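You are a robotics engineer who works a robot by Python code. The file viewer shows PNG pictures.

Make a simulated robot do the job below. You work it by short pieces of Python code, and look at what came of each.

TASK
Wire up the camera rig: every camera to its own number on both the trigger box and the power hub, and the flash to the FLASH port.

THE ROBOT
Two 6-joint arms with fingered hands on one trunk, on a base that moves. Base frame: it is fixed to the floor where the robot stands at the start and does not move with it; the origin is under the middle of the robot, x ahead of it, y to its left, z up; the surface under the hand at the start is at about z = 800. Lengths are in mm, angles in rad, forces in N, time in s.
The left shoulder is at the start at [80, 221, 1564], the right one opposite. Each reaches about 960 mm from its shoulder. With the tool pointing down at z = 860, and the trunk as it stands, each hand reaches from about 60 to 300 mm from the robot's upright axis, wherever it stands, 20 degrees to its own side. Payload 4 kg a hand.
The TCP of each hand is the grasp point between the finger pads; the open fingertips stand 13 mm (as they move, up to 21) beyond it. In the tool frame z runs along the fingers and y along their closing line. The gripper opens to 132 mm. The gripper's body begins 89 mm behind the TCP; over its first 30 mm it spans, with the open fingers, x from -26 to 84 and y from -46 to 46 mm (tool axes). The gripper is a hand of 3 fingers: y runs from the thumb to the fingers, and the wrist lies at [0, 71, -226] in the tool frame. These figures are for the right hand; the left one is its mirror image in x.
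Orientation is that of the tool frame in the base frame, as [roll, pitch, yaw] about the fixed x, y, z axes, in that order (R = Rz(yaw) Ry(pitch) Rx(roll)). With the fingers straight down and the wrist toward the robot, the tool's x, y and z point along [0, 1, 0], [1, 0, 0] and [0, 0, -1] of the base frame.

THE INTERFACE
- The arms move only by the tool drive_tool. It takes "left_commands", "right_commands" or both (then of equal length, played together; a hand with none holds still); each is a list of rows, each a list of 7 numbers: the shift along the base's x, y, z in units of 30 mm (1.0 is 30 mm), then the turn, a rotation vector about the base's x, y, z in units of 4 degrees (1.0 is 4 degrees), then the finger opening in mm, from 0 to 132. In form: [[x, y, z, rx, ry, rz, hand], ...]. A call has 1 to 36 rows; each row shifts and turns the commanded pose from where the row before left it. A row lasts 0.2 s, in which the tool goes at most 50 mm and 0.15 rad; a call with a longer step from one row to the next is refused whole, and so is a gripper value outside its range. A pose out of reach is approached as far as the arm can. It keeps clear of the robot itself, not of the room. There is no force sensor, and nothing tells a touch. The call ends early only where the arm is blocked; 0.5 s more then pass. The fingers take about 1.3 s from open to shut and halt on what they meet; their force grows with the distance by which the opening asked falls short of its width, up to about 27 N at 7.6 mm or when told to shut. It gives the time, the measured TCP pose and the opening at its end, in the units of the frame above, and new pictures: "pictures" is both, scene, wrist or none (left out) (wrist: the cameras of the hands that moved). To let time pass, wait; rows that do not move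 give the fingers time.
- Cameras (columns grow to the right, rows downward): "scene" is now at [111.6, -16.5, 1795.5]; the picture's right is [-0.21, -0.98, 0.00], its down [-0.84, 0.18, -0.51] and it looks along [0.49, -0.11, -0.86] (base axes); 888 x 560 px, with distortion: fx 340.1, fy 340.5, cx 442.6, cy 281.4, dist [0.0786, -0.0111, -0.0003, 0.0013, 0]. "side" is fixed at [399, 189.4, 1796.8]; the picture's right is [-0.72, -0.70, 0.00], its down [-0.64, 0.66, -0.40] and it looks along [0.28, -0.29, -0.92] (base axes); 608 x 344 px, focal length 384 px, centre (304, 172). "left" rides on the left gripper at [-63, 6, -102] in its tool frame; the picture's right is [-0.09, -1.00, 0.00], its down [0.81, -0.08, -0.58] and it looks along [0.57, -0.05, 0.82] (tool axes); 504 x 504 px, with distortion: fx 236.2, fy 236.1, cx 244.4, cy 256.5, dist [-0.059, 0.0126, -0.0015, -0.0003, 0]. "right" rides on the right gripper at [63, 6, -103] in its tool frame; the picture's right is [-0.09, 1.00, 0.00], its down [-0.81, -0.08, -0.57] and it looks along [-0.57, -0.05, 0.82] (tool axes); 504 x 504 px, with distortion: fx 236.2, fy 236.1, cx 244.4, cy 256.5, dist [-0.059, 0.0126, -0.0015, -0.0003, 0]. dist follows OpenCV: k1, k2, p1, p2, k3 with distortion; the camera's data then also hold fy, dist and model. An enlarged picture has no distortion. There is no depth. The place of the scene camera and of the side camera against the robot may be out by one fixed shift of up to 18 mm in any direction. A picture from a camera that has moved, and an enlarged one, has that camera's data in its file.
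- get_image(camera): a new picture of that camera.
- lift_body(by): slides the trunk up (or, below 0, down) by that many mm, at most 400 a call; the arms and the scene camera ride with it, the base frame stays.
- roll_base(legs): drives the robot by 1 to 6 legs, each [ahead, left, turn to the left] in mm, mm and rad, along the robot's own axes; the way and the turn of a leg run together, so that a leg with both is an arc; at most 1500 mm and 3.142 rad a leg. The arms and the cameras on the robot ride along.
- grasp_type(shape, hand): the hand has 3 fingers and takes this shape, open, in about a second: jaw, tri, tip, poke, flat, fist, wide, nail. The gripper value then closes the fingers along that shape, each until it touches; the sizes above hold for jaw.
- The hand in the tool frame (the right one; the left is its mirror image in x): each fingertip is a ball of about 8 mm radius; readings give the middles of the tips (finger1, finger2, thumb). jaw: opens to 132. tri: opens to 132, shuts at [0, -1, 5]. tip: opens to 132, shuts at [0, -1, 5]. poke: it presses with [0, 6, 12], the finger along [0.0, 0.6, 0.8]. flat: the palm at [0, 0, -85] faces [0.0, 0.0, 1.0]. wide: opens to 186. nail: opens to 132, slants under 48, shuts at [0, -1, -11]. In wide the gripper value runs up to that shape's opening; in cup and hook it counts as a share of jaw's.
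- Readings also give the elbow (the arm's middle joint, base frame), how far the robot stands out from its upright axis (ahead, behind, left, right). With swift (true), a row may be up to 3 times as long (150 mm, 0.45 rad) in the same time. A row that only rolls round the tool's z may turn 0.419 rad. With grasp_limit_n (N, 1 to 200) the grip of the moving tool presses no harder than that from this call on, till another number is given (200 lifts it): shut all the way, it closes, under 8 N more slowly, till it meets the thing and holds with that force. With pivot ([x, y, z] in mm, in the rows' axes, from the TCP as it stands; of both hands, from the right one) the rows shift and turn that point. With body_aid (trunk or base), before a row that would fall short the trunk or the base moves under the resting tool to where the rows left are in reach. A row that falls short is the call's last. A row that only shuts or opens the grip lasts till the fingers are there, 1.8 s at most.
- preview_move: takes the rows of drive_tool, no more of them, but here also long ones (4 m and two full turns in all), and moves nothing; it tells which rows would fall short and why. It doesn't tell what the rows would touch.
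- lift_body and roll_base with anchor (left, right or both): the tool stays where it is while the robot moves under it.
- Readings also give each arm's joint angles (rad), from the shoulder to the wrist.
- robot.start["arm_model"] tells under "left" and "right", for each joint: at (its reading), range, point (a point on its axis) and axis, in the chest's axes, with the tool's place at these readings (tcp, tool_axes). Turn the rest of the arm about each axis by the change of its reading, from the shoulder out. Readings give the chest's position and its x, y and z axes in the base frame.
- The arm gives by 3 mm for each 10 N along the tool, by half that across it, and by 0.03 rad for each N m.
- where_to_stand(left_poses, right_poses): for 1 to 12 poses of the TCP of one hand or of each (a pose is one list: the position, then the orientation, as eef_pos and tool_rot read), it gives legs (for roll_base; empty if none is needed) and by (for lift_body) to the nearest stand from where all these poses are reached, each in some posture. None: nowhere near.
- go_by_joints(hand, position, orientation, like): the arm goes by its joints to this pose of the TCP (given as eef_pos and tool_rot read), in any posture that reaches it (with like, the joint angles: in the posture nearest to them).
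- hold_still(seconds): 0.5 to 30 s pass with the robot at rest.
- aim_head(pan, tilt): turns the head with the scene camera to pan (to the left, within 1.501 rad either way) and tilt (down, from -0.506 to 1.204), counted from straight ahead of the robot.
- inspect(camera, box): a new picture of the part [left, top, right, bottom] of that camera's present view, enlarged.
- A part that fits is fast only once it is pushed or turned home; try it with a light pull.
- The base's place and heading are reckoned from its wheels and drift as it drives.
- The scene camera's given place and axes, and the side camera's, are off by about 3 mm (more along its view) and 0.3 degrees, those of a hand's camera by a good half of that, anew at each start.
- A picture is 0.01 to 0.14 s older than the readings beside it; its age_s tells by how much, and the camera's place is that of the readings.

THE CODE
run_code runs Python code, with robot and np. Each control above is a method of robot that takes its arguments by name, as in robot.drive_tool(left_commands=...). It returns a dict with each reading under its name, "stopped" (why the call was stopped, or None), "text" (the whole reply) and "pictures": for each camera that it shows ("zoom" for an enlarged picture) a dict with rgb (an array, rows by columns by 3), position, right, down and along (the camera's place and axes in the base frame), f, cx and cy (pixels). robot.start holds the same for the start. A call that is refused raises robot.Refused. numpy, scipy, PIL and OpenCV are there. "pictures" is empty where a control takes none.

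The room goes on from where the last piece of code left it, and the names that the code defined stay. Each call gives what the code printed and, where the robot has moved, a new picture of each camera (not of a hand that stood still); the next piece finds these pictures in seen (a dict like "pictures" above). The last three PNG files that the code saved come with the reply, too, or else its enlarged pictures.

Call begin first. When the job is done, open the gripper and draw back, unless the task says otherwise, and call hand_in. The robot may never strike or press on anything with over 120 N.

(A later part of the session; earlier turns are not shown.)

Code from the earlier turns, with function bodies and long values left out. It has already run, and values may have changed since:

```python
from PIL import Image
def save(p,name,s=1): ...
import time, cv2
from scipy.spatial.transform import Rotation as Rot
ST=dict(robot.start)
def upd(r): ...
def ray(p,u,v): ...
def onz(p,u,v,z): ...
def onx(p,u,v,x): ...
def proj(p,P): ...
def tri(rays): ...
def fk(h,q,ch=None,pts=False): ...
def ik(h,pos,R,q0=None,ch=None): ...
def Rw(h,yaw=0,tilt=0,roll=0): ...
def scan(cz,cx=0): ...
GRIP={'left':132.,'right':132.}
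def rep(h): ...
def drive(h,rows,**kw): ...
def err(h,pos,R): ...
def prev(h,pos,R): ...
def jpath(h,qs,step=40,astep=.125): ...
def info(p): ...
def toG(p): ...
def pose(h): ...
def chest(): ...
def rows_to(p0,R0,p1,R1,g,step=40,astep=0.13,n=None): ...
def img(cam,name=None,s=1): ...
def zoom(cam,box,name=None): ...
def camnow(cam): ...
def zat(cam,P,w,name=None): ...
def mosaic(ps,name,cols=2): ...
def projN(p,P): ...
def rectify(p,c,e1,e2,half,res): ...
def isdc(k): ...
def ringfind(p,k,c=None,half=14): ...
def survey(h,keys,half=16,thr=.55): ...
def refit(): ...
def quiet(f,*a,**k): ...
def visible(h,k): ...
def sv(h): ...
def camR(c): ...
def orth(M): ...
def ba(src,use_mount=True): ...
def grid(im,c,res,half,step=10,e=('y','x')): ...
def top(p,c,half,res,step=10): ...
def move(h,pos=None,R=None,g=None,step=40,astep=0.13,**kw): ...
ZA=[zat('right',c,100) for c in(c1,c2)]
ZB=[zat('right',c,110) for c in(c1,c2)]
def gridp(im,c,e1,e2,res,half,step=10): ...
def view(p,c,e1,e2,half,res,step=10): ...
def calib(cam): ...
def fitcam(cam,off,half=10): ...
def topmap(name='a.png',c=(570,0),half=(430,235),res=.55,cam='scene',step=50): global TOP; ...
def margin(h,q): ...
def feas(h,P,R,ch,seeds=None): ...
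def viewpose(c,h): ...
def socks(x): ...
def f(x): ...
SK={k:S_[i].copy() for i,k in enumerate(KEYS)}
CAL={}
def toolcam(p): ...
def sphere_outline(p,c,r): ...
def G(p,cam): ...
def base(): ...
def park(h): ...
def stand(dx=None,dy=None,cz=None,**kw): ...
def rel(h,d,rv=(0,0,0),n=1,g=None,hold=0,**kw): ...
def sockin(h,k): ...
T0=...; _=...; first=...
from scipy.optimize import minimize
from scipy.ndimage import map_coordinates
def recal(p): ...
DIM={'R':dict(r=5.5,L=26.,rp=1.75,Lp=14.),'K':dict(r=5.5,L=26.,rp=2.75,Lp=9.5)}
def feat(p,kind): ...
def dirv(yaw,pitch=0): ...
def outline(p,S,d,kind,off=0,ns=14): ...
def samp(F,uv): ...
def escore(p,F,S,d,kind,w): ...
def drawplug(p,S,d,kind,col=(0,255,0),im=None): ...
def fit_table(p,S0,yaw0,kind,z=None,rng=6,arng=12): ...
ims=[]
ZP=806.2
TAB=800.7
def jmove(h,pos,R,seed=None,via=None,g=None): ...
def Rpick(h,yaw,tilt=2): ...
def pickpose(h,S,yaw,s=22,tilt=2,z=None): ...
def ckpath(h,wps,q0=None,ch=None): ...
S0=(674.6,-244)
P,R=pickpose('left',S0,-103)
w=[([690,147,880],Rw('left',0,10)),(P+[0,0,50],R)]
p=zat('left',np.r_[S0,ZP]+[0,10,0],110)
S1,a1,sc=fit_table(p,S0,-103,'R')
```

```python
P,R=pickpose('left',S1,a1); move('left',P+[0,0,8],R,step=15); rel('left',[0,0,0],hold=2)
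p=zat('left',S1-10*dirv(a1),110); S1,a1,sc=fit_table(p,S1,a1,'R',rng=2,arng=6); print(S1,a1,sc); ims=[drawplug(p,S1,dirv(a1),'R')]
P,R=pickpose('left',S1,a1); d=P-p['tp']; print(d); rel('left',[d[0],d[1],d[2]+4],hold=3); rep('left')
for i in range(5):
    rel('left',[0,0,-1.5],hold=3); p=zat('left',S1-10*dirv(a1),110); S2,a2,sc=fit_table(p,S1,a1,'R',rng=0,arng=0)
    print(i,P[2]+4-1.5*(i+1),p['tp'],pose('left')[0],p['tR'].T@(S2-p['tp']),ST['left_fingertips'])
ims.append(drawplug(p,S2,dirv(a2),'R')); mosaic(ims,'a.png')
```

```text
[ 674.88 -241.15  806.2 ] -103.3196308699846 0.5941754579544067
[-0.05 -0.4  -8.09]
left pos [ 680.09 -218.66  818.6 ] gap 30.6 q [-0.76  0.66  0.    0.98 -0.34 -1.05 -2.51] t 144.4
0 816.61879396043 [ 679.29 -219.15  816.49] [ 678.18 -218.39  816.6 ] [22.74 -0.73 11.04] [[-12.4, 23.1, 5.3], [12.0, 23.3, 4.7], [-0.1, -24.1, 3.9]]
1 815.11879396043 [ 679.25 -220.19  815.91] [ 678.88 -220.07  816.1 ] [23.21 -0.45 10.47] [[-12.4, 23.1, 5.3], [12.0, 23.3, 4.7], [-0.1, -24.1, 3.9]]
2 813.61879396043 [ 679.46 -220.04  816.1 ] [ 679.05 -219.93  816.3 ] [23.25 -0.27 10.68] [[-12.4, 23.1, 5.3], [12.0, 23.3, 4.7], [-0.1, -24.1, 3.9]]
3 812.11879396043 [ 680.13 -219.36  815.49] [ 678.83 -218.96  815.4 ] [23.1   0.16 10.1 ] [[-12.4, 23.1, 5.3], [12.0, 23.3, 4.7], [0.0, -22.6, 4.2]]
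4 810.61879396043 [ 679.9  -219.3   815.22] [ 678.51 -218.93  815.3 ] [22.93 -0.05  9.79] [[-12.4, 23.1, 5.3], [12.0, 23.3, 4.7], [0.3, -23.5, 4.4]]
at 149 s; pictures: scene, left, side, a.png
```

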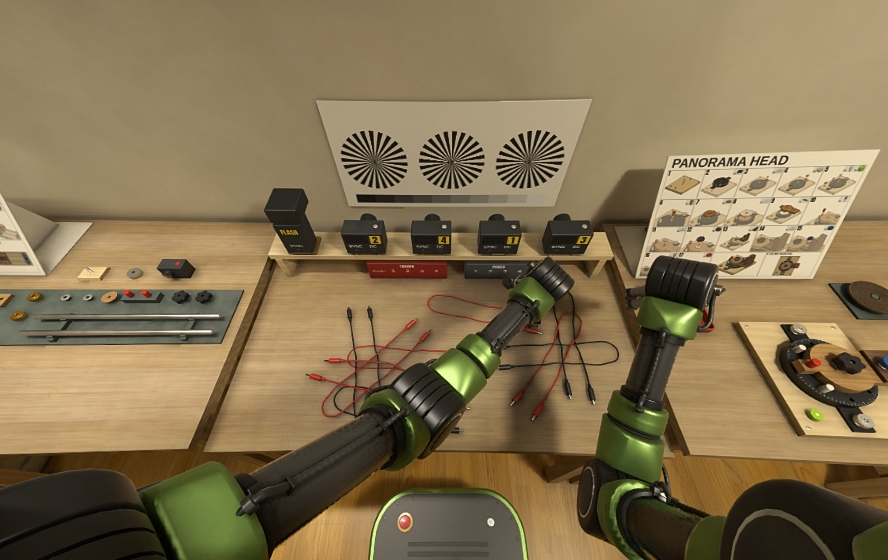

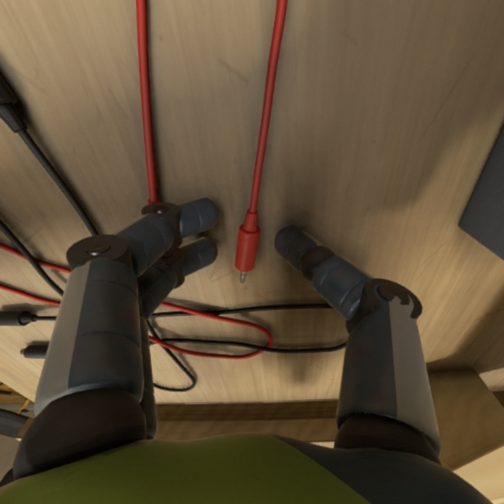

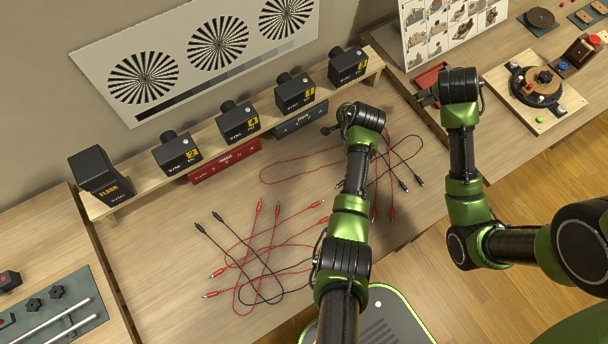

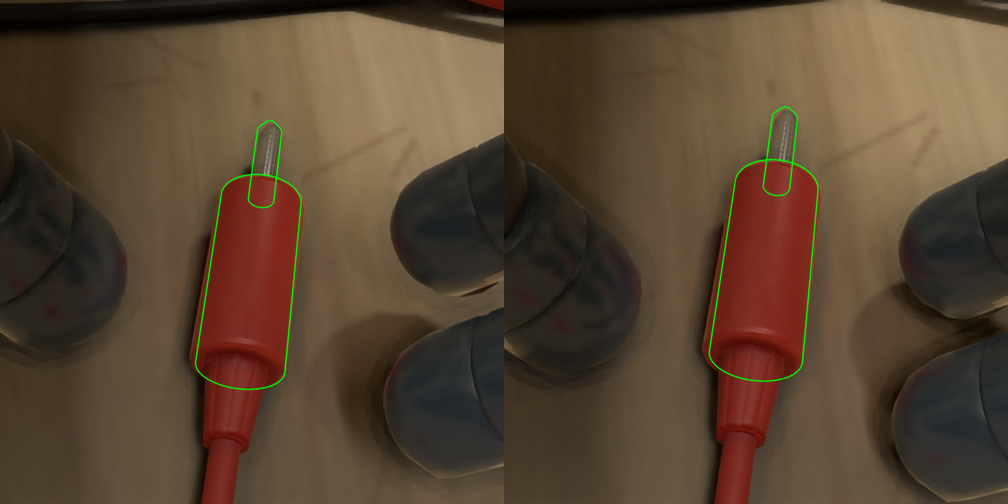

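```python
TAB=802.6; ZP=808.2
rel('left',[0,0,4],hold=2)
rel('left',[0,0,0],g=0,grasp_limit_n=10,hold=1); print(ST['left_finger_gap'],ST['left_fingertips'])
def own(h,w=110,P=(0,0,4)):
    tp,tR=pose(h); return zat(h,tp+tR@np.array([(P[0]+5)*(1 if h=='left' else -1),P[1],P[2]]),w)
a=own('left')
rel('left',[0,0,12],n=3,hold=2); print(ST['left_finger_gap'],ST['left_fingertips']); b=own('left')
mosaic([a,b],'a.png'); rep('left')
```

```text
6.4 [[-12.0, 8.7, 5.1], [12.7, 11.4, 5.3], [0.5, -10.7, 2.8]]
5.3 [[-12.0, 8.7, 5.1], [12.7, 11.4, 5.3], [0.3, -10.4, 4.1]]
left pos [ 677.74 -218.69  826.8 ] gap 5.3 q [-0.76  0.65  0.    1.01 -0.34 -1.07 -2.52] t 152.7
at 153 s; pictures: scene, left, side, a.png
```

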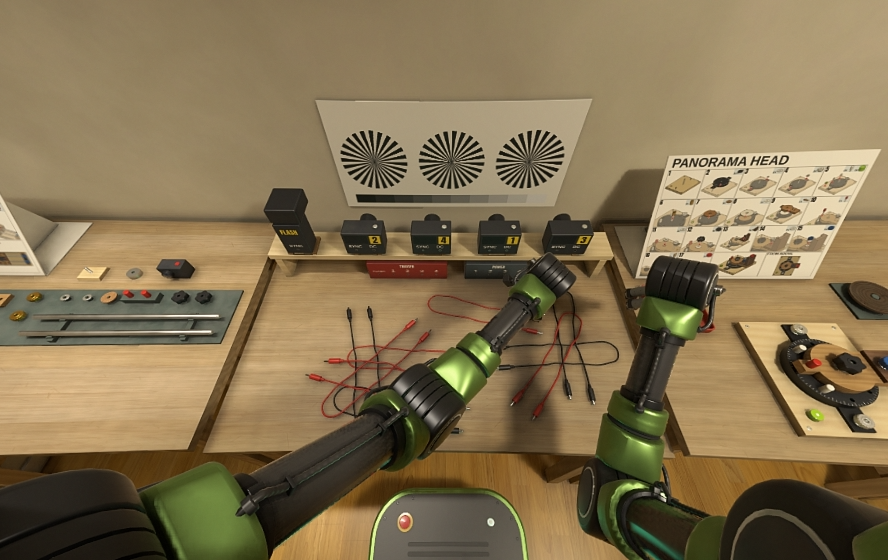

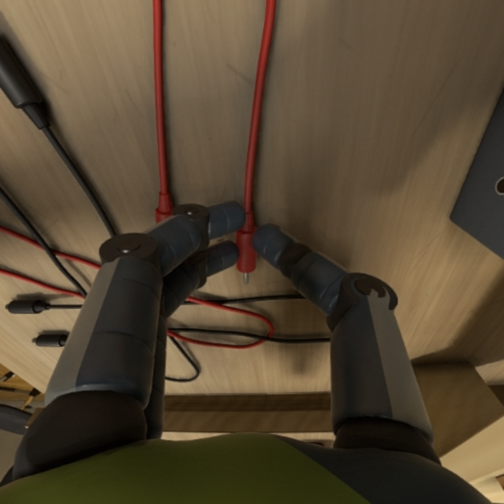

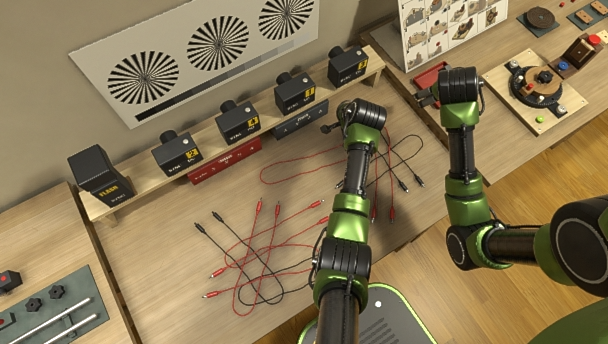

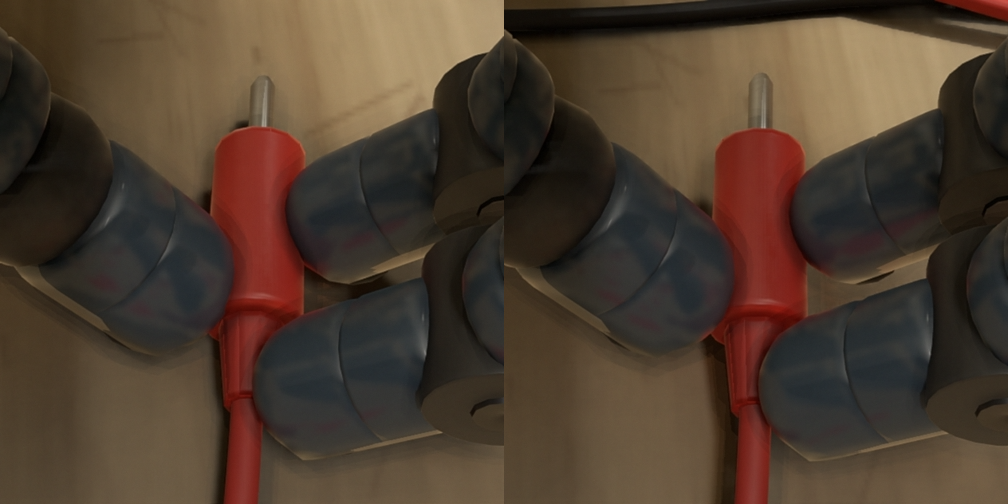

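```python
def obspose(h,T,yaw=78,tilt=55,dist=240,cx=700,dz=85):
    s=1 if h=='right' else -1; R=Rw(h,s*yaw,tilt); c=np.array([cx,T[1]-s*dist,T[2]+dz]); return c-R@CAL[h]['position'],R
move('left',pose('left')[0]+[0,0,45],step=15)
w=[([715,-60,880],Rw('left',-60,4)),([715,147,860],Rw('left',-6,5)),([722,149,833],Rw('left',-6,5))]; print(ckpath('left',w))
for a,b in w: move('left',a,b,step=25,astep=.1)
rep('left'); print(ST['left_fingertips'])
P,R=obspose('right',SK['t1']); print(P); w=[([660,-200,950],Rw('right',40,40)),(P,R)]; print(ckpath('right',w))
a=own('left',120); mosaic([a],'a.png')
```

```text
(np.float64(0.15), array([-0.26,  0.43,  0.  ,  1.37, -0.72, -1.79, -1.55]))
left pos [720.55 150.28 834.5 ] gap 0.0 q [-0.27  0.42  0.    1.4  -0.73 -1.8  -1.55] t 159.6
[[-12.0, 2.8, 3.7], [11.4, 2.3, 4.0], [0.2, -4.1, 2.0]]
[731.54  25.96 901.68]
(np.float64(0.34), array([-0.18,  0.2 ,  0.  ,  1.64,  0.48, -0.81, -2.52]))
at 160 s; pictures: scene, left, side, a.png
```

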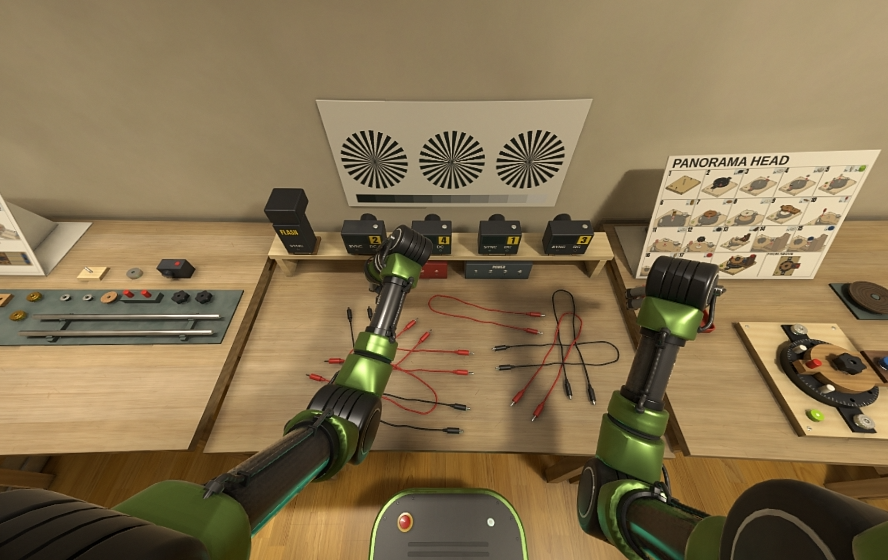

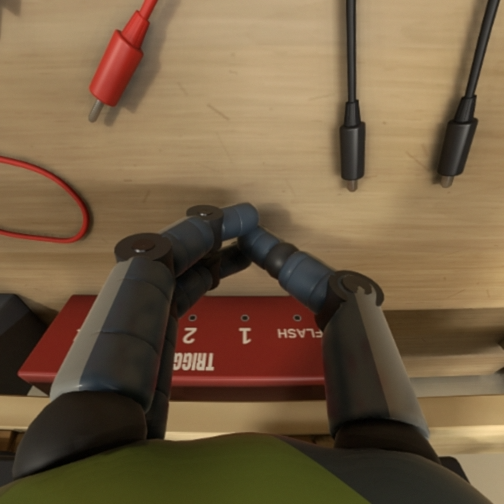

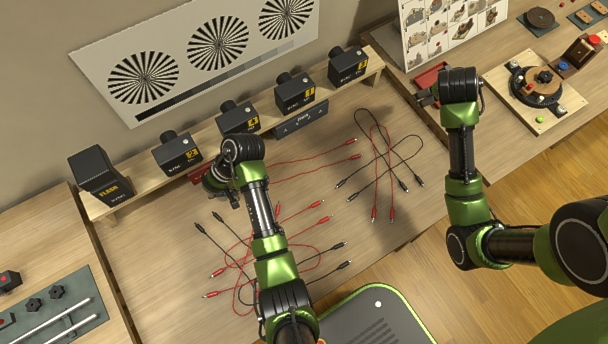

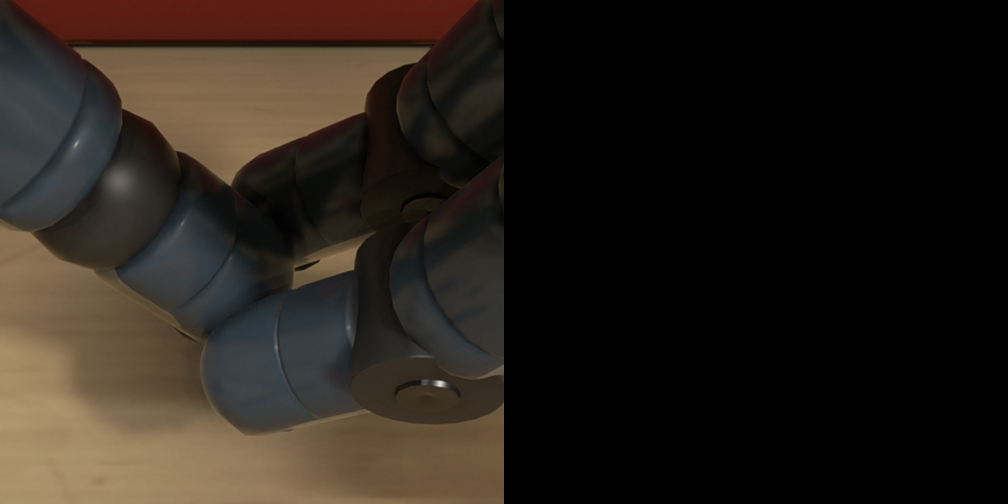

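```python
move('left',[690,140,900],Rw('left',-30,5),g=11); move('left',[620,100,900],Rw('left',-90,0))
R=Rw('right',80,50); P=np.array([620,-110,893.])-R@CAL['right']['position']; print(P)
w=[([620,-200,950],Rw('right',40,40)),(P,R)]; print(ckpath('right',w))
for a,b in w: move('right',a,b,g=100)
ims=[]
def endon():
    tp,tR=pose('left'); p=zat('right',tp+[0,0,15],150); q=dict(p); q['position']=tR.T@(p['position']-tp)
    for k in('right','down','along'): q[k]=tR.T@p[k]
    return view(q,[6,0,-15],[0,1,0],[0,0,1],(65,35),.15,10)
ims.append(endon()); print(ST['left_fingertips'])
upd(robot.grasp_type(shape='nail',hand='left'))
for g in(22,11):
    move('left',g=g); rel('left',[0,0,0],hold=2); ims.append(endon()); print(ST['left_fingertips'])
mosaic(ims,'a.png',2)
```

```text
[647.2    8.39 875.24]
(np.float64(0.25), array([-0.19, -0.01,  0.  ,  1.85,  0.43, -0.87, -2.55]))
[[-12.1, 13.5, 5.0], [11.7, 13.8, 5.3], [0.4, -15.0, 3.9]]
[[-12.2, 19.3, -11.3], [12.1, 19.3, -11.5], [0.2, -19.7, -11.7]]
[[-11.4, 13.2, -10.9], [11.9, 13.9, -11.4], [-0.9, -14.7, -11.2]]
at 173 s; pictures: scene, right, left, side, a.png
```

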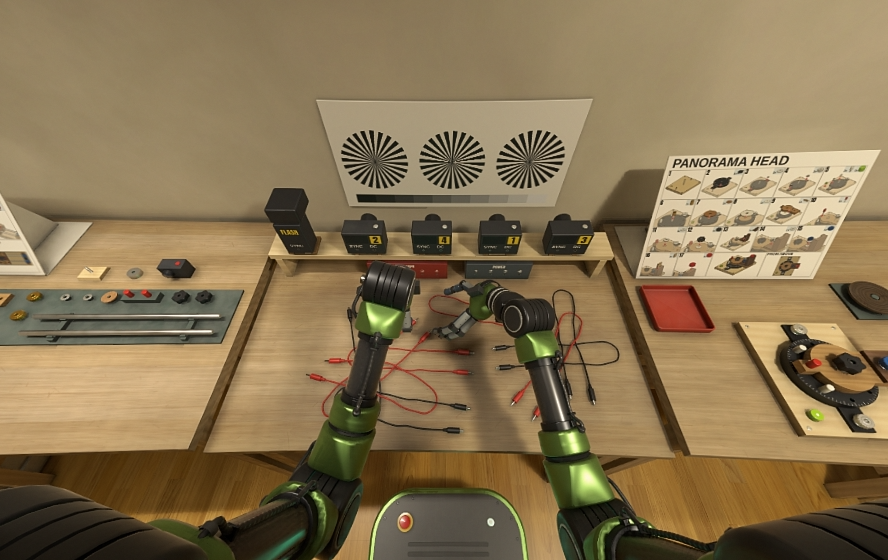

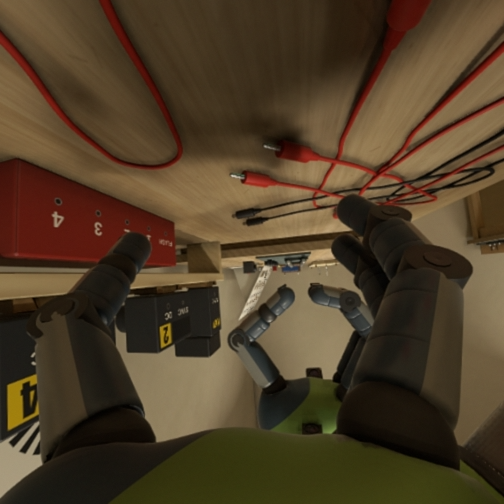

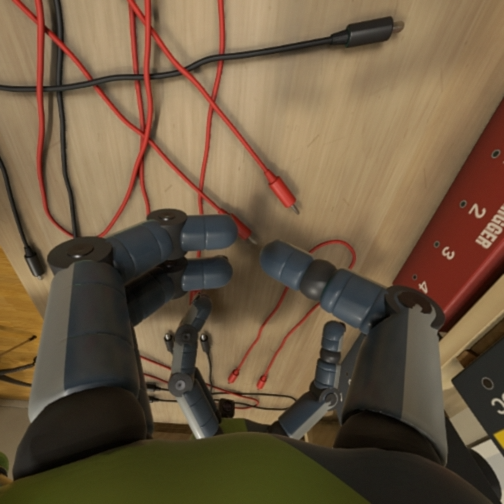

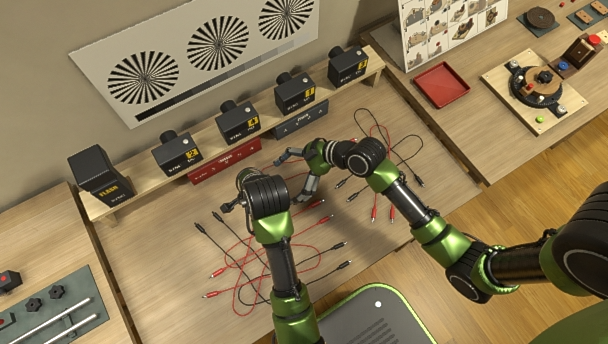

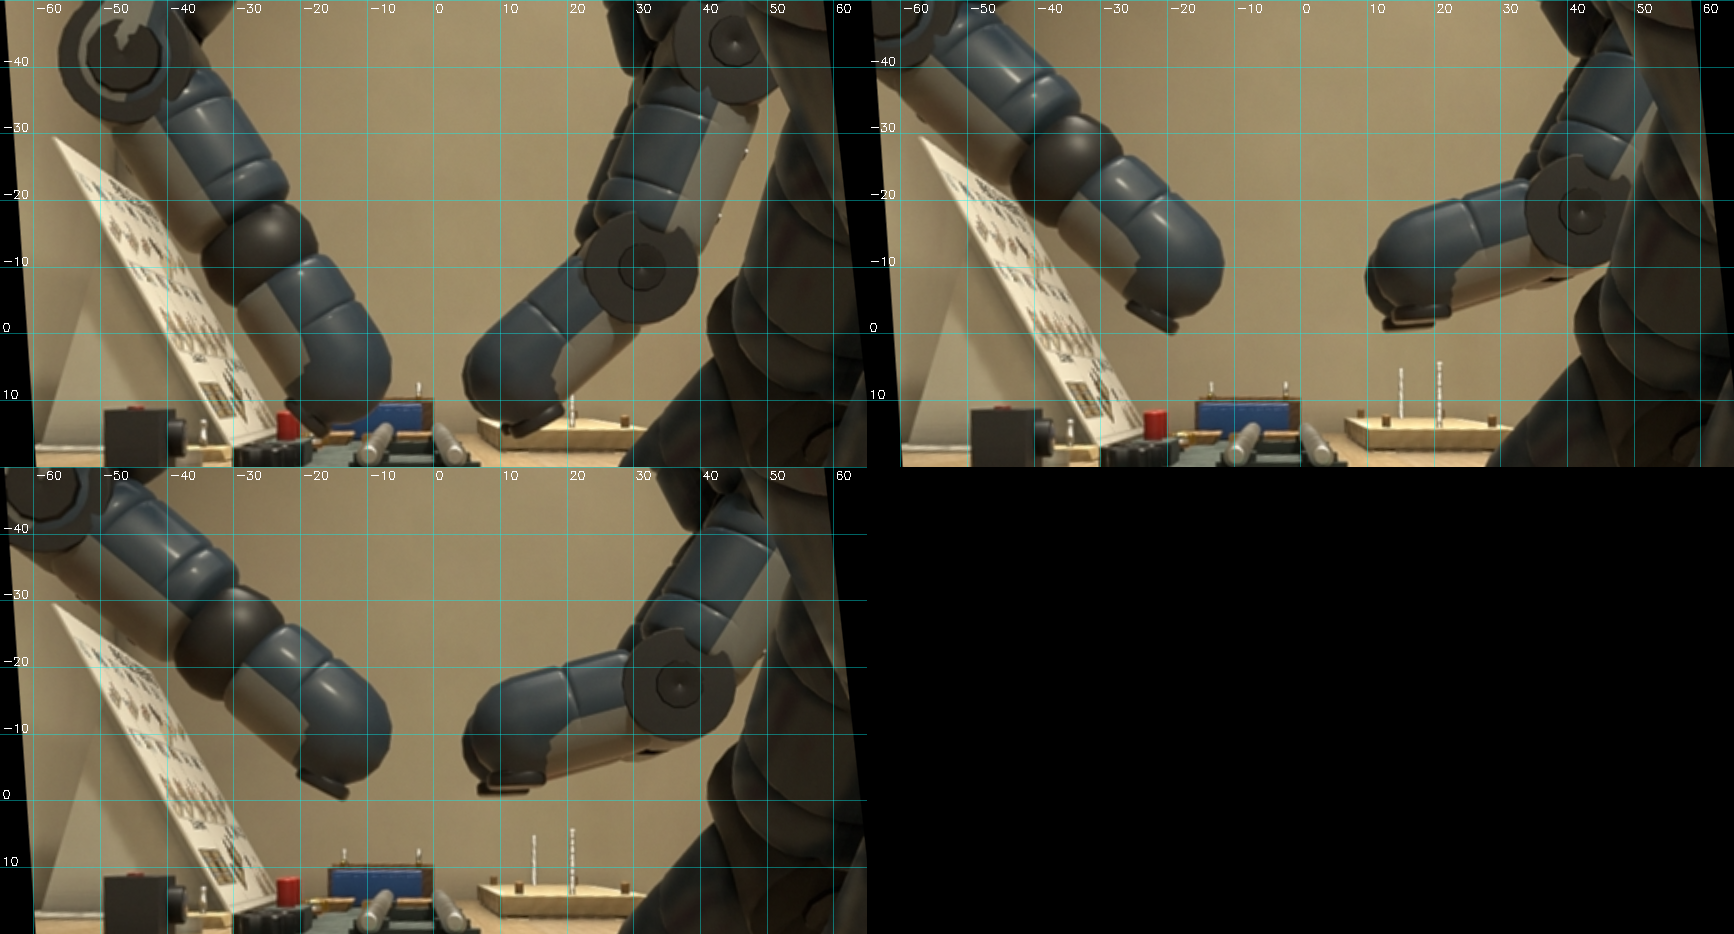

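```python
R=Rw('right',65,42); P=np.array([610,-440,872.])-R@CAL['right']['position']; print(P)
w=[([620,-200,930],Rw('right',70,45)),(P+[0,-30,60],R)]; print(ckpath('right',w))
for a,b in w: move('right',a,b,g=100)
topmap(c=(650,-200),half=(160,110),res=.35,step=20,cam='side')
```

```text
[ 665.37 -336.    837.53]
(np.float64(-0.03), array([ 0.61,  0.18,  0.  ,  1.76,  0.69, -1.27, -3.  ]))
at 176 s; pictures: scene, right, side, a.png
```

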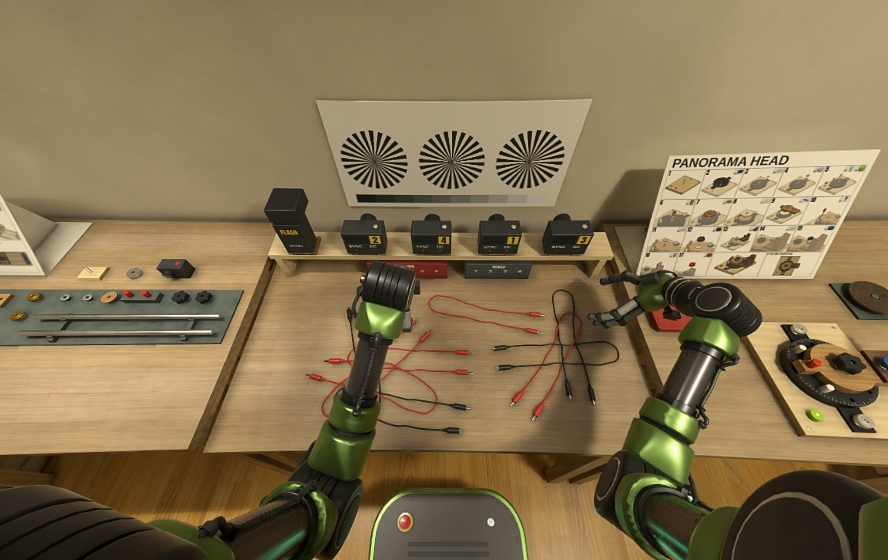

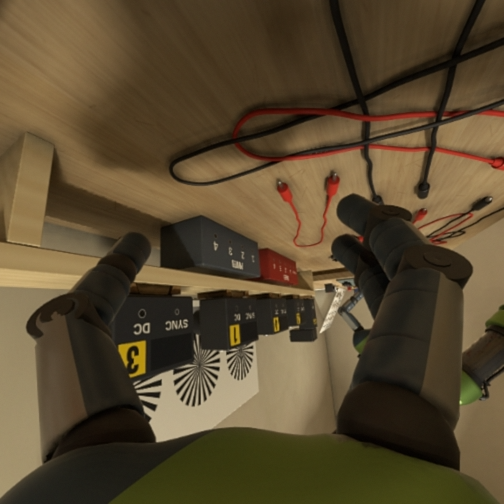

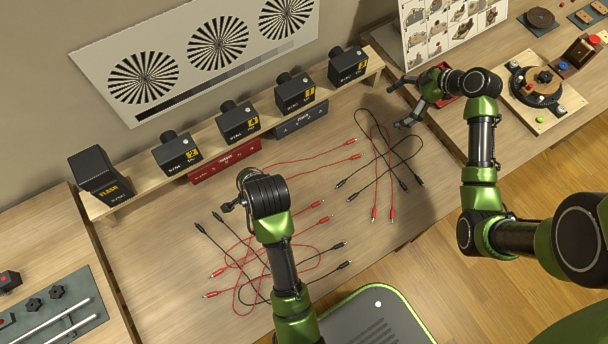

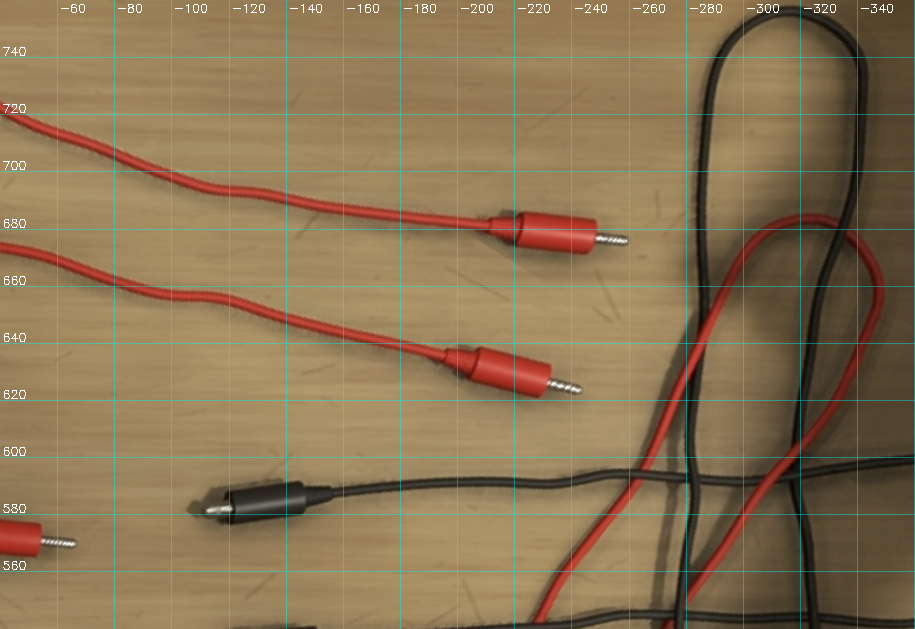

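```python
def Rpick(h,yaw,tilt=0,roll=1.5): return Rw(h,yaw,tilt,roll if h=='left' else -roll)
def pickpose(h,S,yaw,s=22,tilt=0,roll=1.5):
    R=Rpick(h,yaw,tilt,roll); c=np.array([S[0],S[1],0])-s*dirv(yaw)
    P=c-R@[0,0,-6]; P[2]=TAB-.5+12*np.sin(np.radians(tilt))
    return P,R
def locate(h,S0,a0,kind,rng=6,arng=12,w=110):
    p=zat(h,np.array([S0[0],S0[1],ZP])-10*dirv(a0),w); S1,a1,sc=fit_table(p,S0,a0,kind,rng=rng,arng=arng)
    return S1,a1,sc,p,drawplug(p,S1,dirv(a1),kind)
DIM['R']['r']=5.6; DIM['K']['r']=5.6
S0=(626,-231.5); P,R=pickpose('left',S0,-104)
w=[([630,-100,880],R),(P+[0,0,35],R)]; print(ckpath('left',w+[(P,R)]))
for a,b in w: move('left',a,b,g=22)
rel('left',[0,0,0],hold=2)
S1,a1,sc,p,im=locate('left',S0,-104,'R'); print(S1,a1,sc); ims=[im]
P,R=pickpose('left',S1,a1); move('left',P+[0,0,14],R,step=15); rel('left',[0,0,0],hold=2)
S1,a1,sc,p,im=locate('left',S1,a1,'R',2,6); print(S1,a1,sc); ims.append(im)
P,R=pickpose('left',S1,a1); d=P-p['tp']; print(d); rel('left',d+[0,0,2],n=2,hold=3); rep('left')
for i in range(3):
    rel('left',[0,0,-1.5],hold=3); print(P[2]+2-1.5*(i+1),pose('left')[0])
ims.append(own('left',P=(0,0,-6))); ims.append(zat('right',S1-15*dirv(a1),84)); mosaic(ims,'a.png')
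```

```text
(np.float64(0.16), array([-0.83,  0.51,  0.  ,  1.16, -0.43, -1.08, -2.47]))
[ 626.55 -227.46  808.2 ] -104.52638931490948 0.8020525574684143
[ 627.07 -226.85  808.2 ] -104.51437014952225 0.7940231561660767
[ -1.12   0.19 -13.36]
left pos [ 632.  -205.4  805.1] gap 22.0 q [-0.83  0.48  0.    1.22 -0.42 -1.09 -2.5 ] t 182.1
802.6 [ 632.5 -205.8  802.9]
801.1 [ 631.47 -206.24  801.9 ]
799.6 [ 630.18 -205.52  798.6 ]
at 185 s; pictures: scene, left, side, a.png
```

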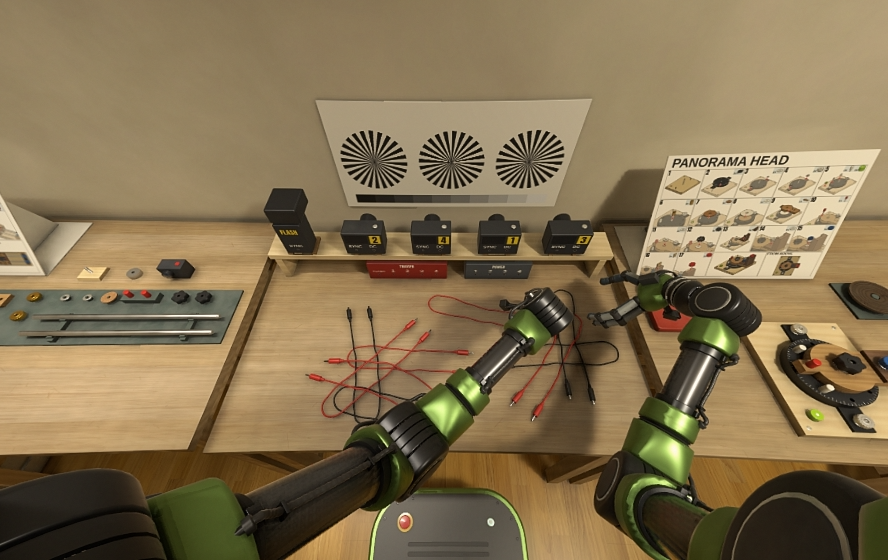

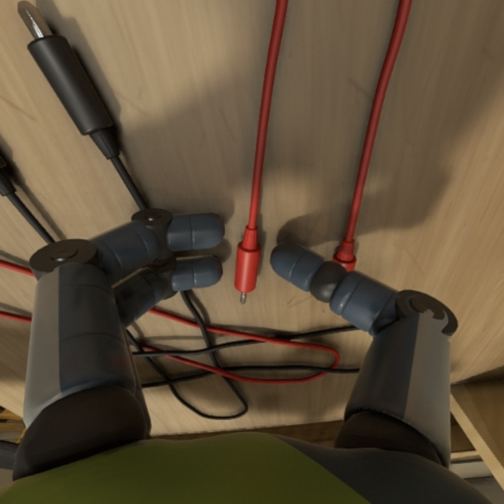

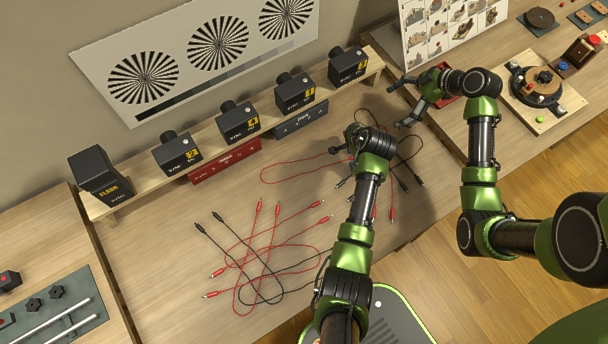

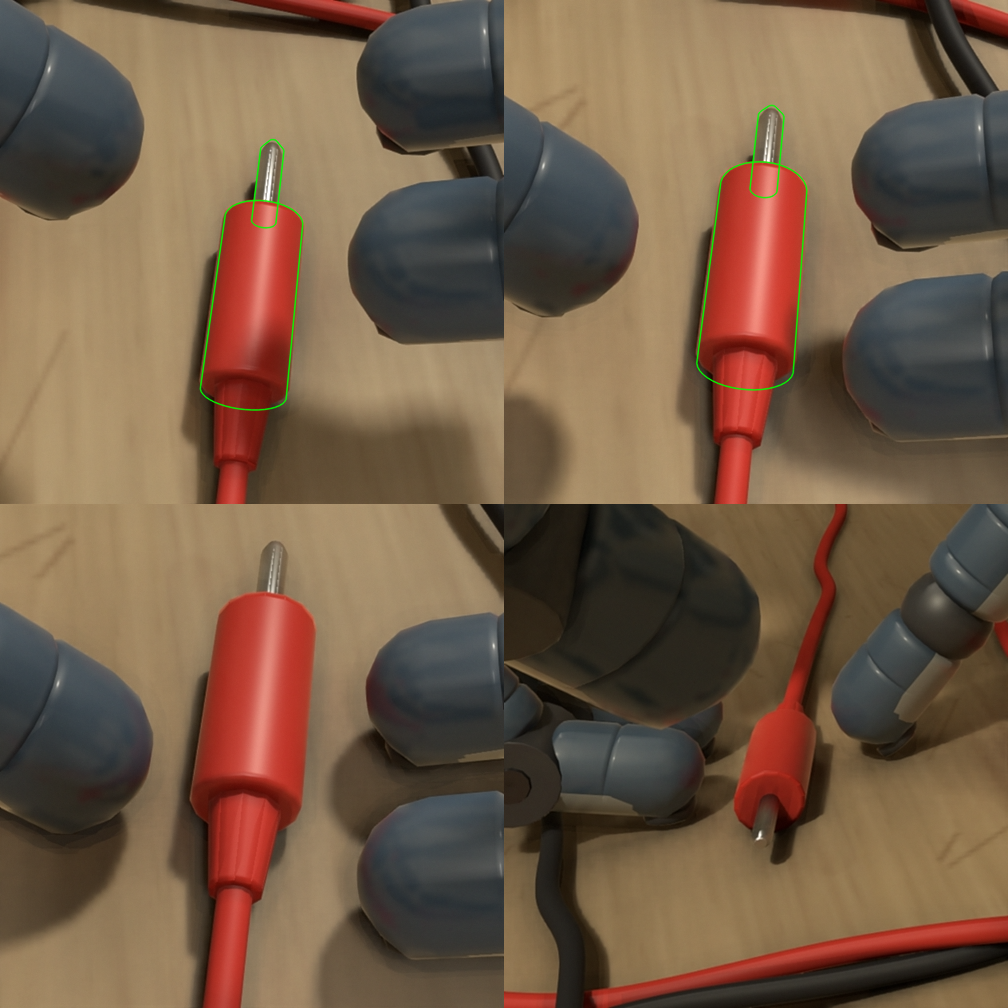

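```python
TAB=800.5; ZP=806.1
S1,a1,sc,p,im=locate('left',S1,a1,'R',2,6); print(S1,a1,sc,p['tp'],p['tR'].T@(S1-p['tp'])); ims=[]
P,R=pickpose('left',S1,a1,s=21); d=P-p['tp']; print(d)
rel('left',[d[0],d[1],1],hold=3); print(pose('left')[0])
for i in range(3):
    rel('left',[0,0,-1.5],hold=3); print(pose('left')[0],ST['left_fingertips'])
def both(h,w=110,w2=84):
    o='right' if h=='left' else 'left'; tp,tR=pose(h)
    return [own(h,w,P=(0,0,-6)),zat(o,tp+tR@np.array([8*(1 if h=='left' else -1),0,-6]),w2)]
ims+=both('left')
rel('left',[0,0,0],g=0,grasp_limit_n=5,hold=1); print(ST['left_finger_gap'],ST['left_fingertips']); ims+=both('left')
rel('left',[0,0,10],n=2,hold=2); print(ST['left_finger_gap'],ST['left_fingertips'],ST['time_s']); ims+=both('left')
mosaic(ims[0::2]+ims[1::2],'a.png',3)
```

```text
[ 625.43 -228.49  806.1 ] -104.1423595606674 0.7334667444229126 [ 631.31 -206.27  798.65] [22.95 -0.21 -7.56]
[-0.59 -1.9   1.35]
[ 631.4 -207.7  800.6]
[ 630.41 -207.41  798.6 ] [[-12.3, 19.0, -11.3], [11.8, 18.8, -11.0], [-0.1, -19.8, -11.8]]
[ 631.58 -208.48  798.  ] [[-12.3, 19.0, -11.3], [11.8, 18.8, -11.0], [0.1, -18.6, -12.3]]
[ 631.58 -208.48  798.1 ] [[-12.3, 19.0, -11.3], [11.8, 18.8, -11.0], [0.1, -18.6, -12.3]]
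6.7 [[-12.5, 10.6, -11.1], [12.5, 10.4, -11.4], [0.1, -12.3, -12.4]]
5.8 [[-12.5, 10.6, -11.1], [11.8, 11.0, -10.2], [0.2, -11.5, -12.7]] 190.8
at 191 s; pictures: scene, left, side, a.png
```

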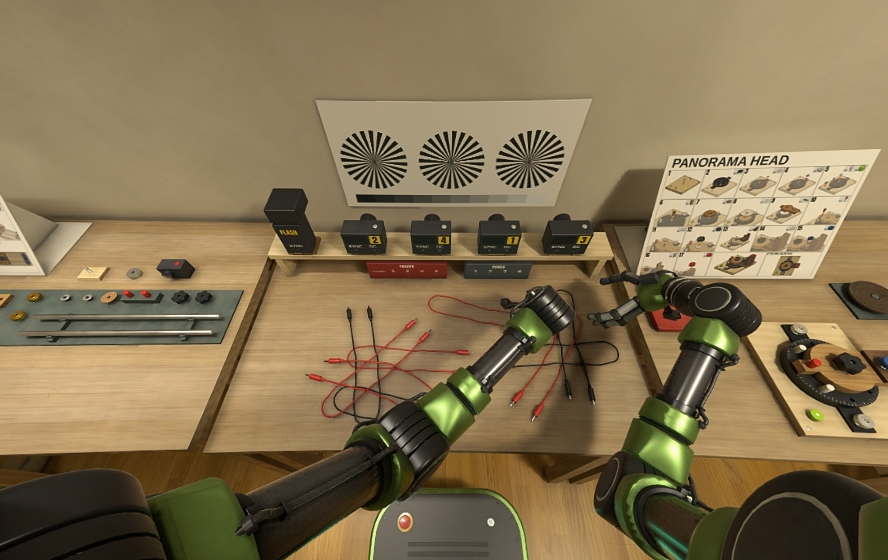

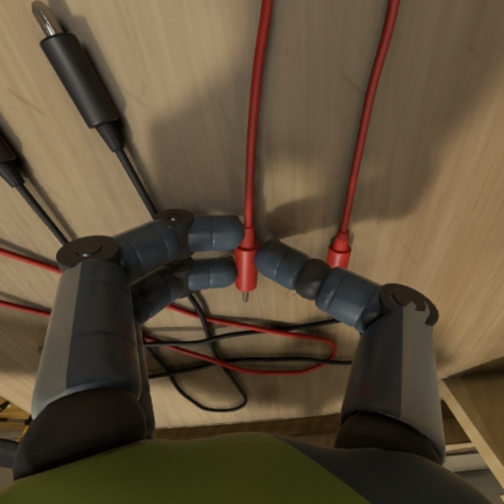

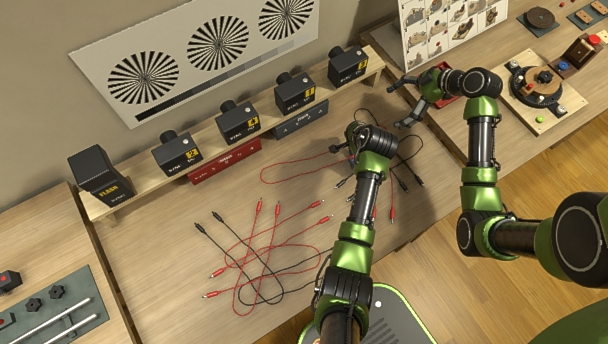

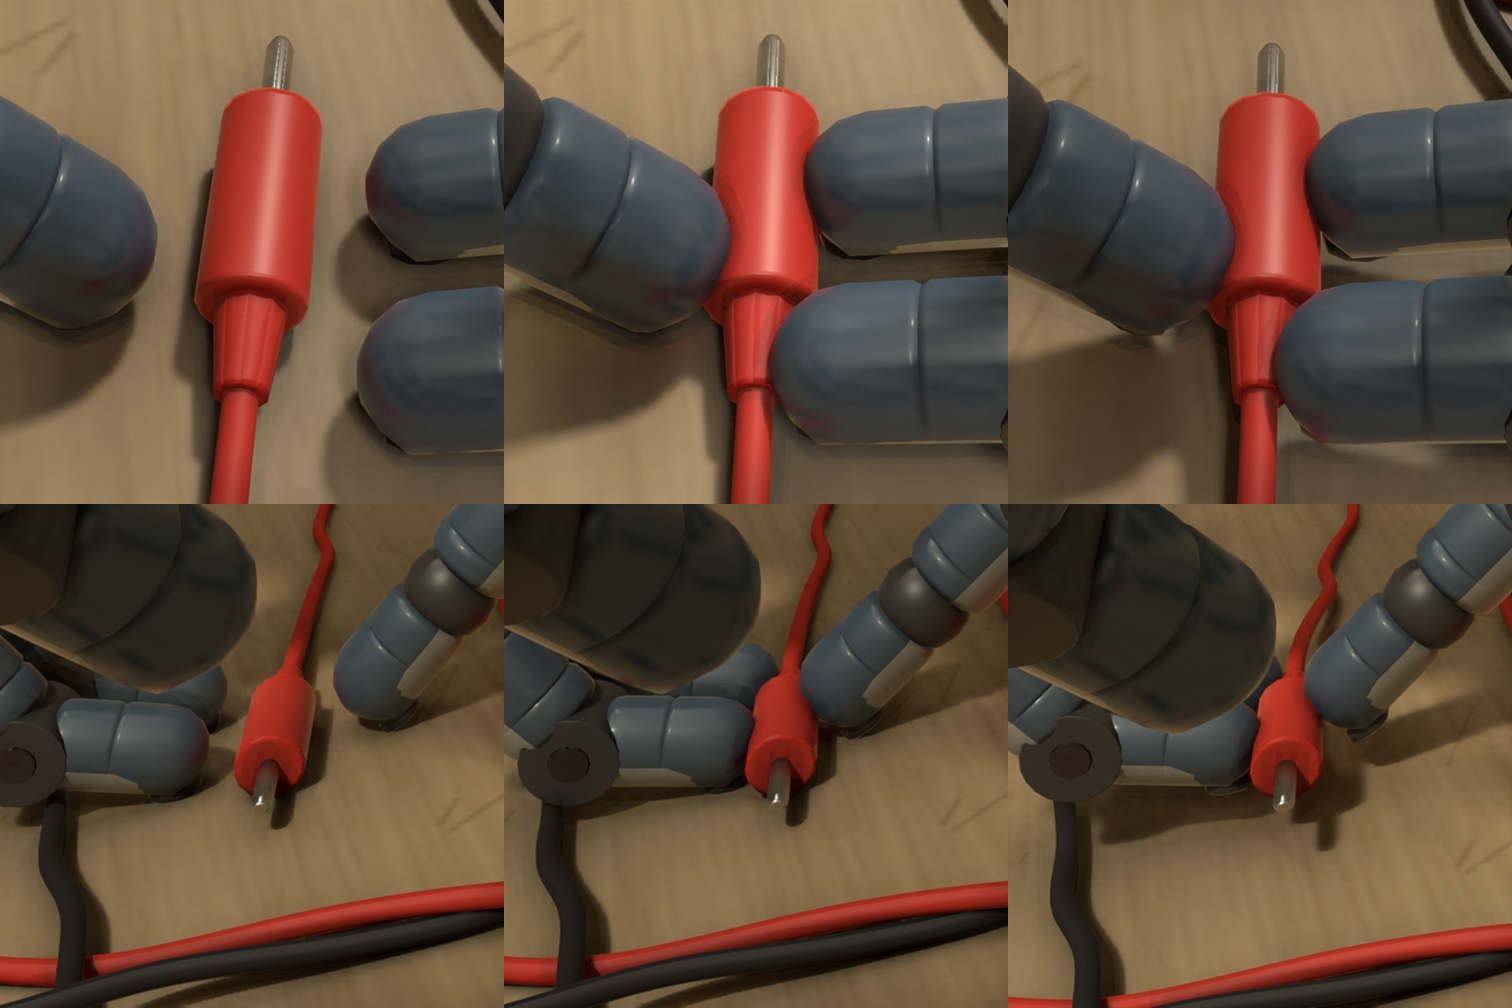

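```python
def ownfix(h,w=110):
    c=(259,247) if h=='left' else (259,247)
    return toolcam(zoom(h,[c[0]-w/2,c[1]-w/2,c[0]+w/2,c[1]+w/2]))
ims=[ownfix('left')]; o=[both('left')[1]]
for t in(3,6):
    upd(robot.hold_still(seconds=t)); ims.append(ownfix('left')); o.append(both('left')[1]); print(ST['time_s'],ST['left_finger_gap'],ST['left_fingertips'])
mosaic(ims+o,'a.png',3)
```

```text
196.3 5.8 [[-12.5, 10.6, -11.1], [11.8, 11.0, -10.2], [0.2, -11.5, -12.7]]
202.3 5.8 [[-12.5, 10.6, -11.1], [11.8, 11.0, -10.2], [0.2, -11.5, -12.7]]
at 202 s; pictures: scene, side, a.png
```

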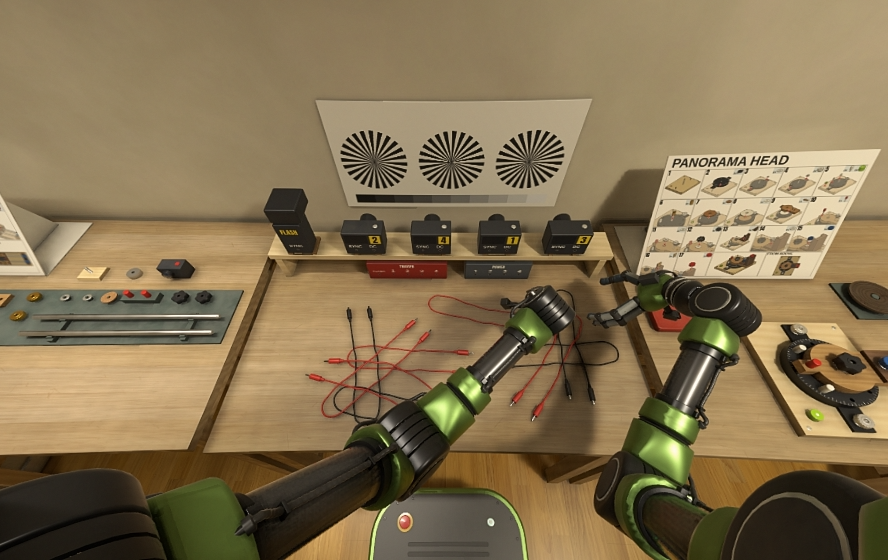

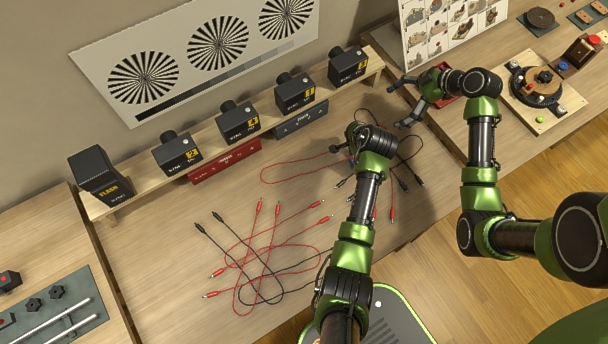

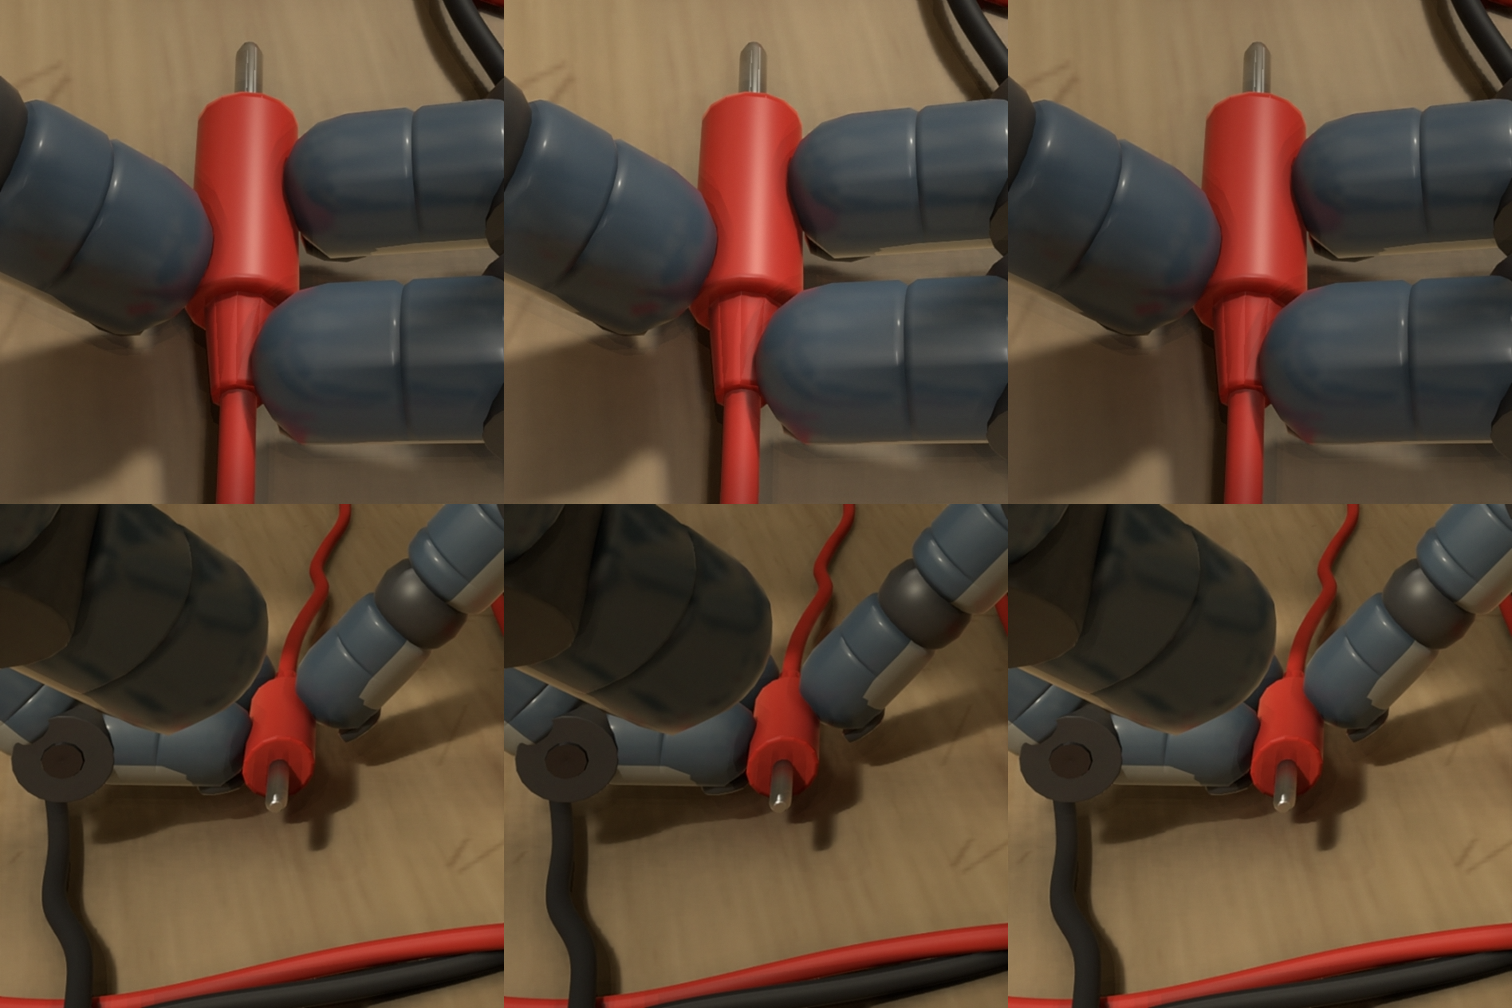

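```python
ims=[];o=[]
for F in(9,14,22):
    rel('left',[0,0,0],g=0,grasp_limit_n=F,hold=6); ims.append(ownfix('left')); o.append(both('left')[1]); print(F,ST['time_s'],ST['left_finger_gap'],ST['left_fingertips'])
mosaic(ims+o,'a.png',3)
```

```text
9 203.8 5.5 [[-12.5, 10.6, -11.1], [12.3, 11.6, -10.7], [-0.3, -11.0, -12.5]]
14 205.3 5.6 [[-12.5, 10.6, -11.1], [12.3, 11.6, -10.7], [-0.4, -10.6, -13.4]]
22 207.6 5.1 [[-12.0, 9.1, -10.8], [11.7, 11.6, -10.5], [-0.4, -10.6, -13.4]]
at 208 s; pictures: scene, side, a.png
```

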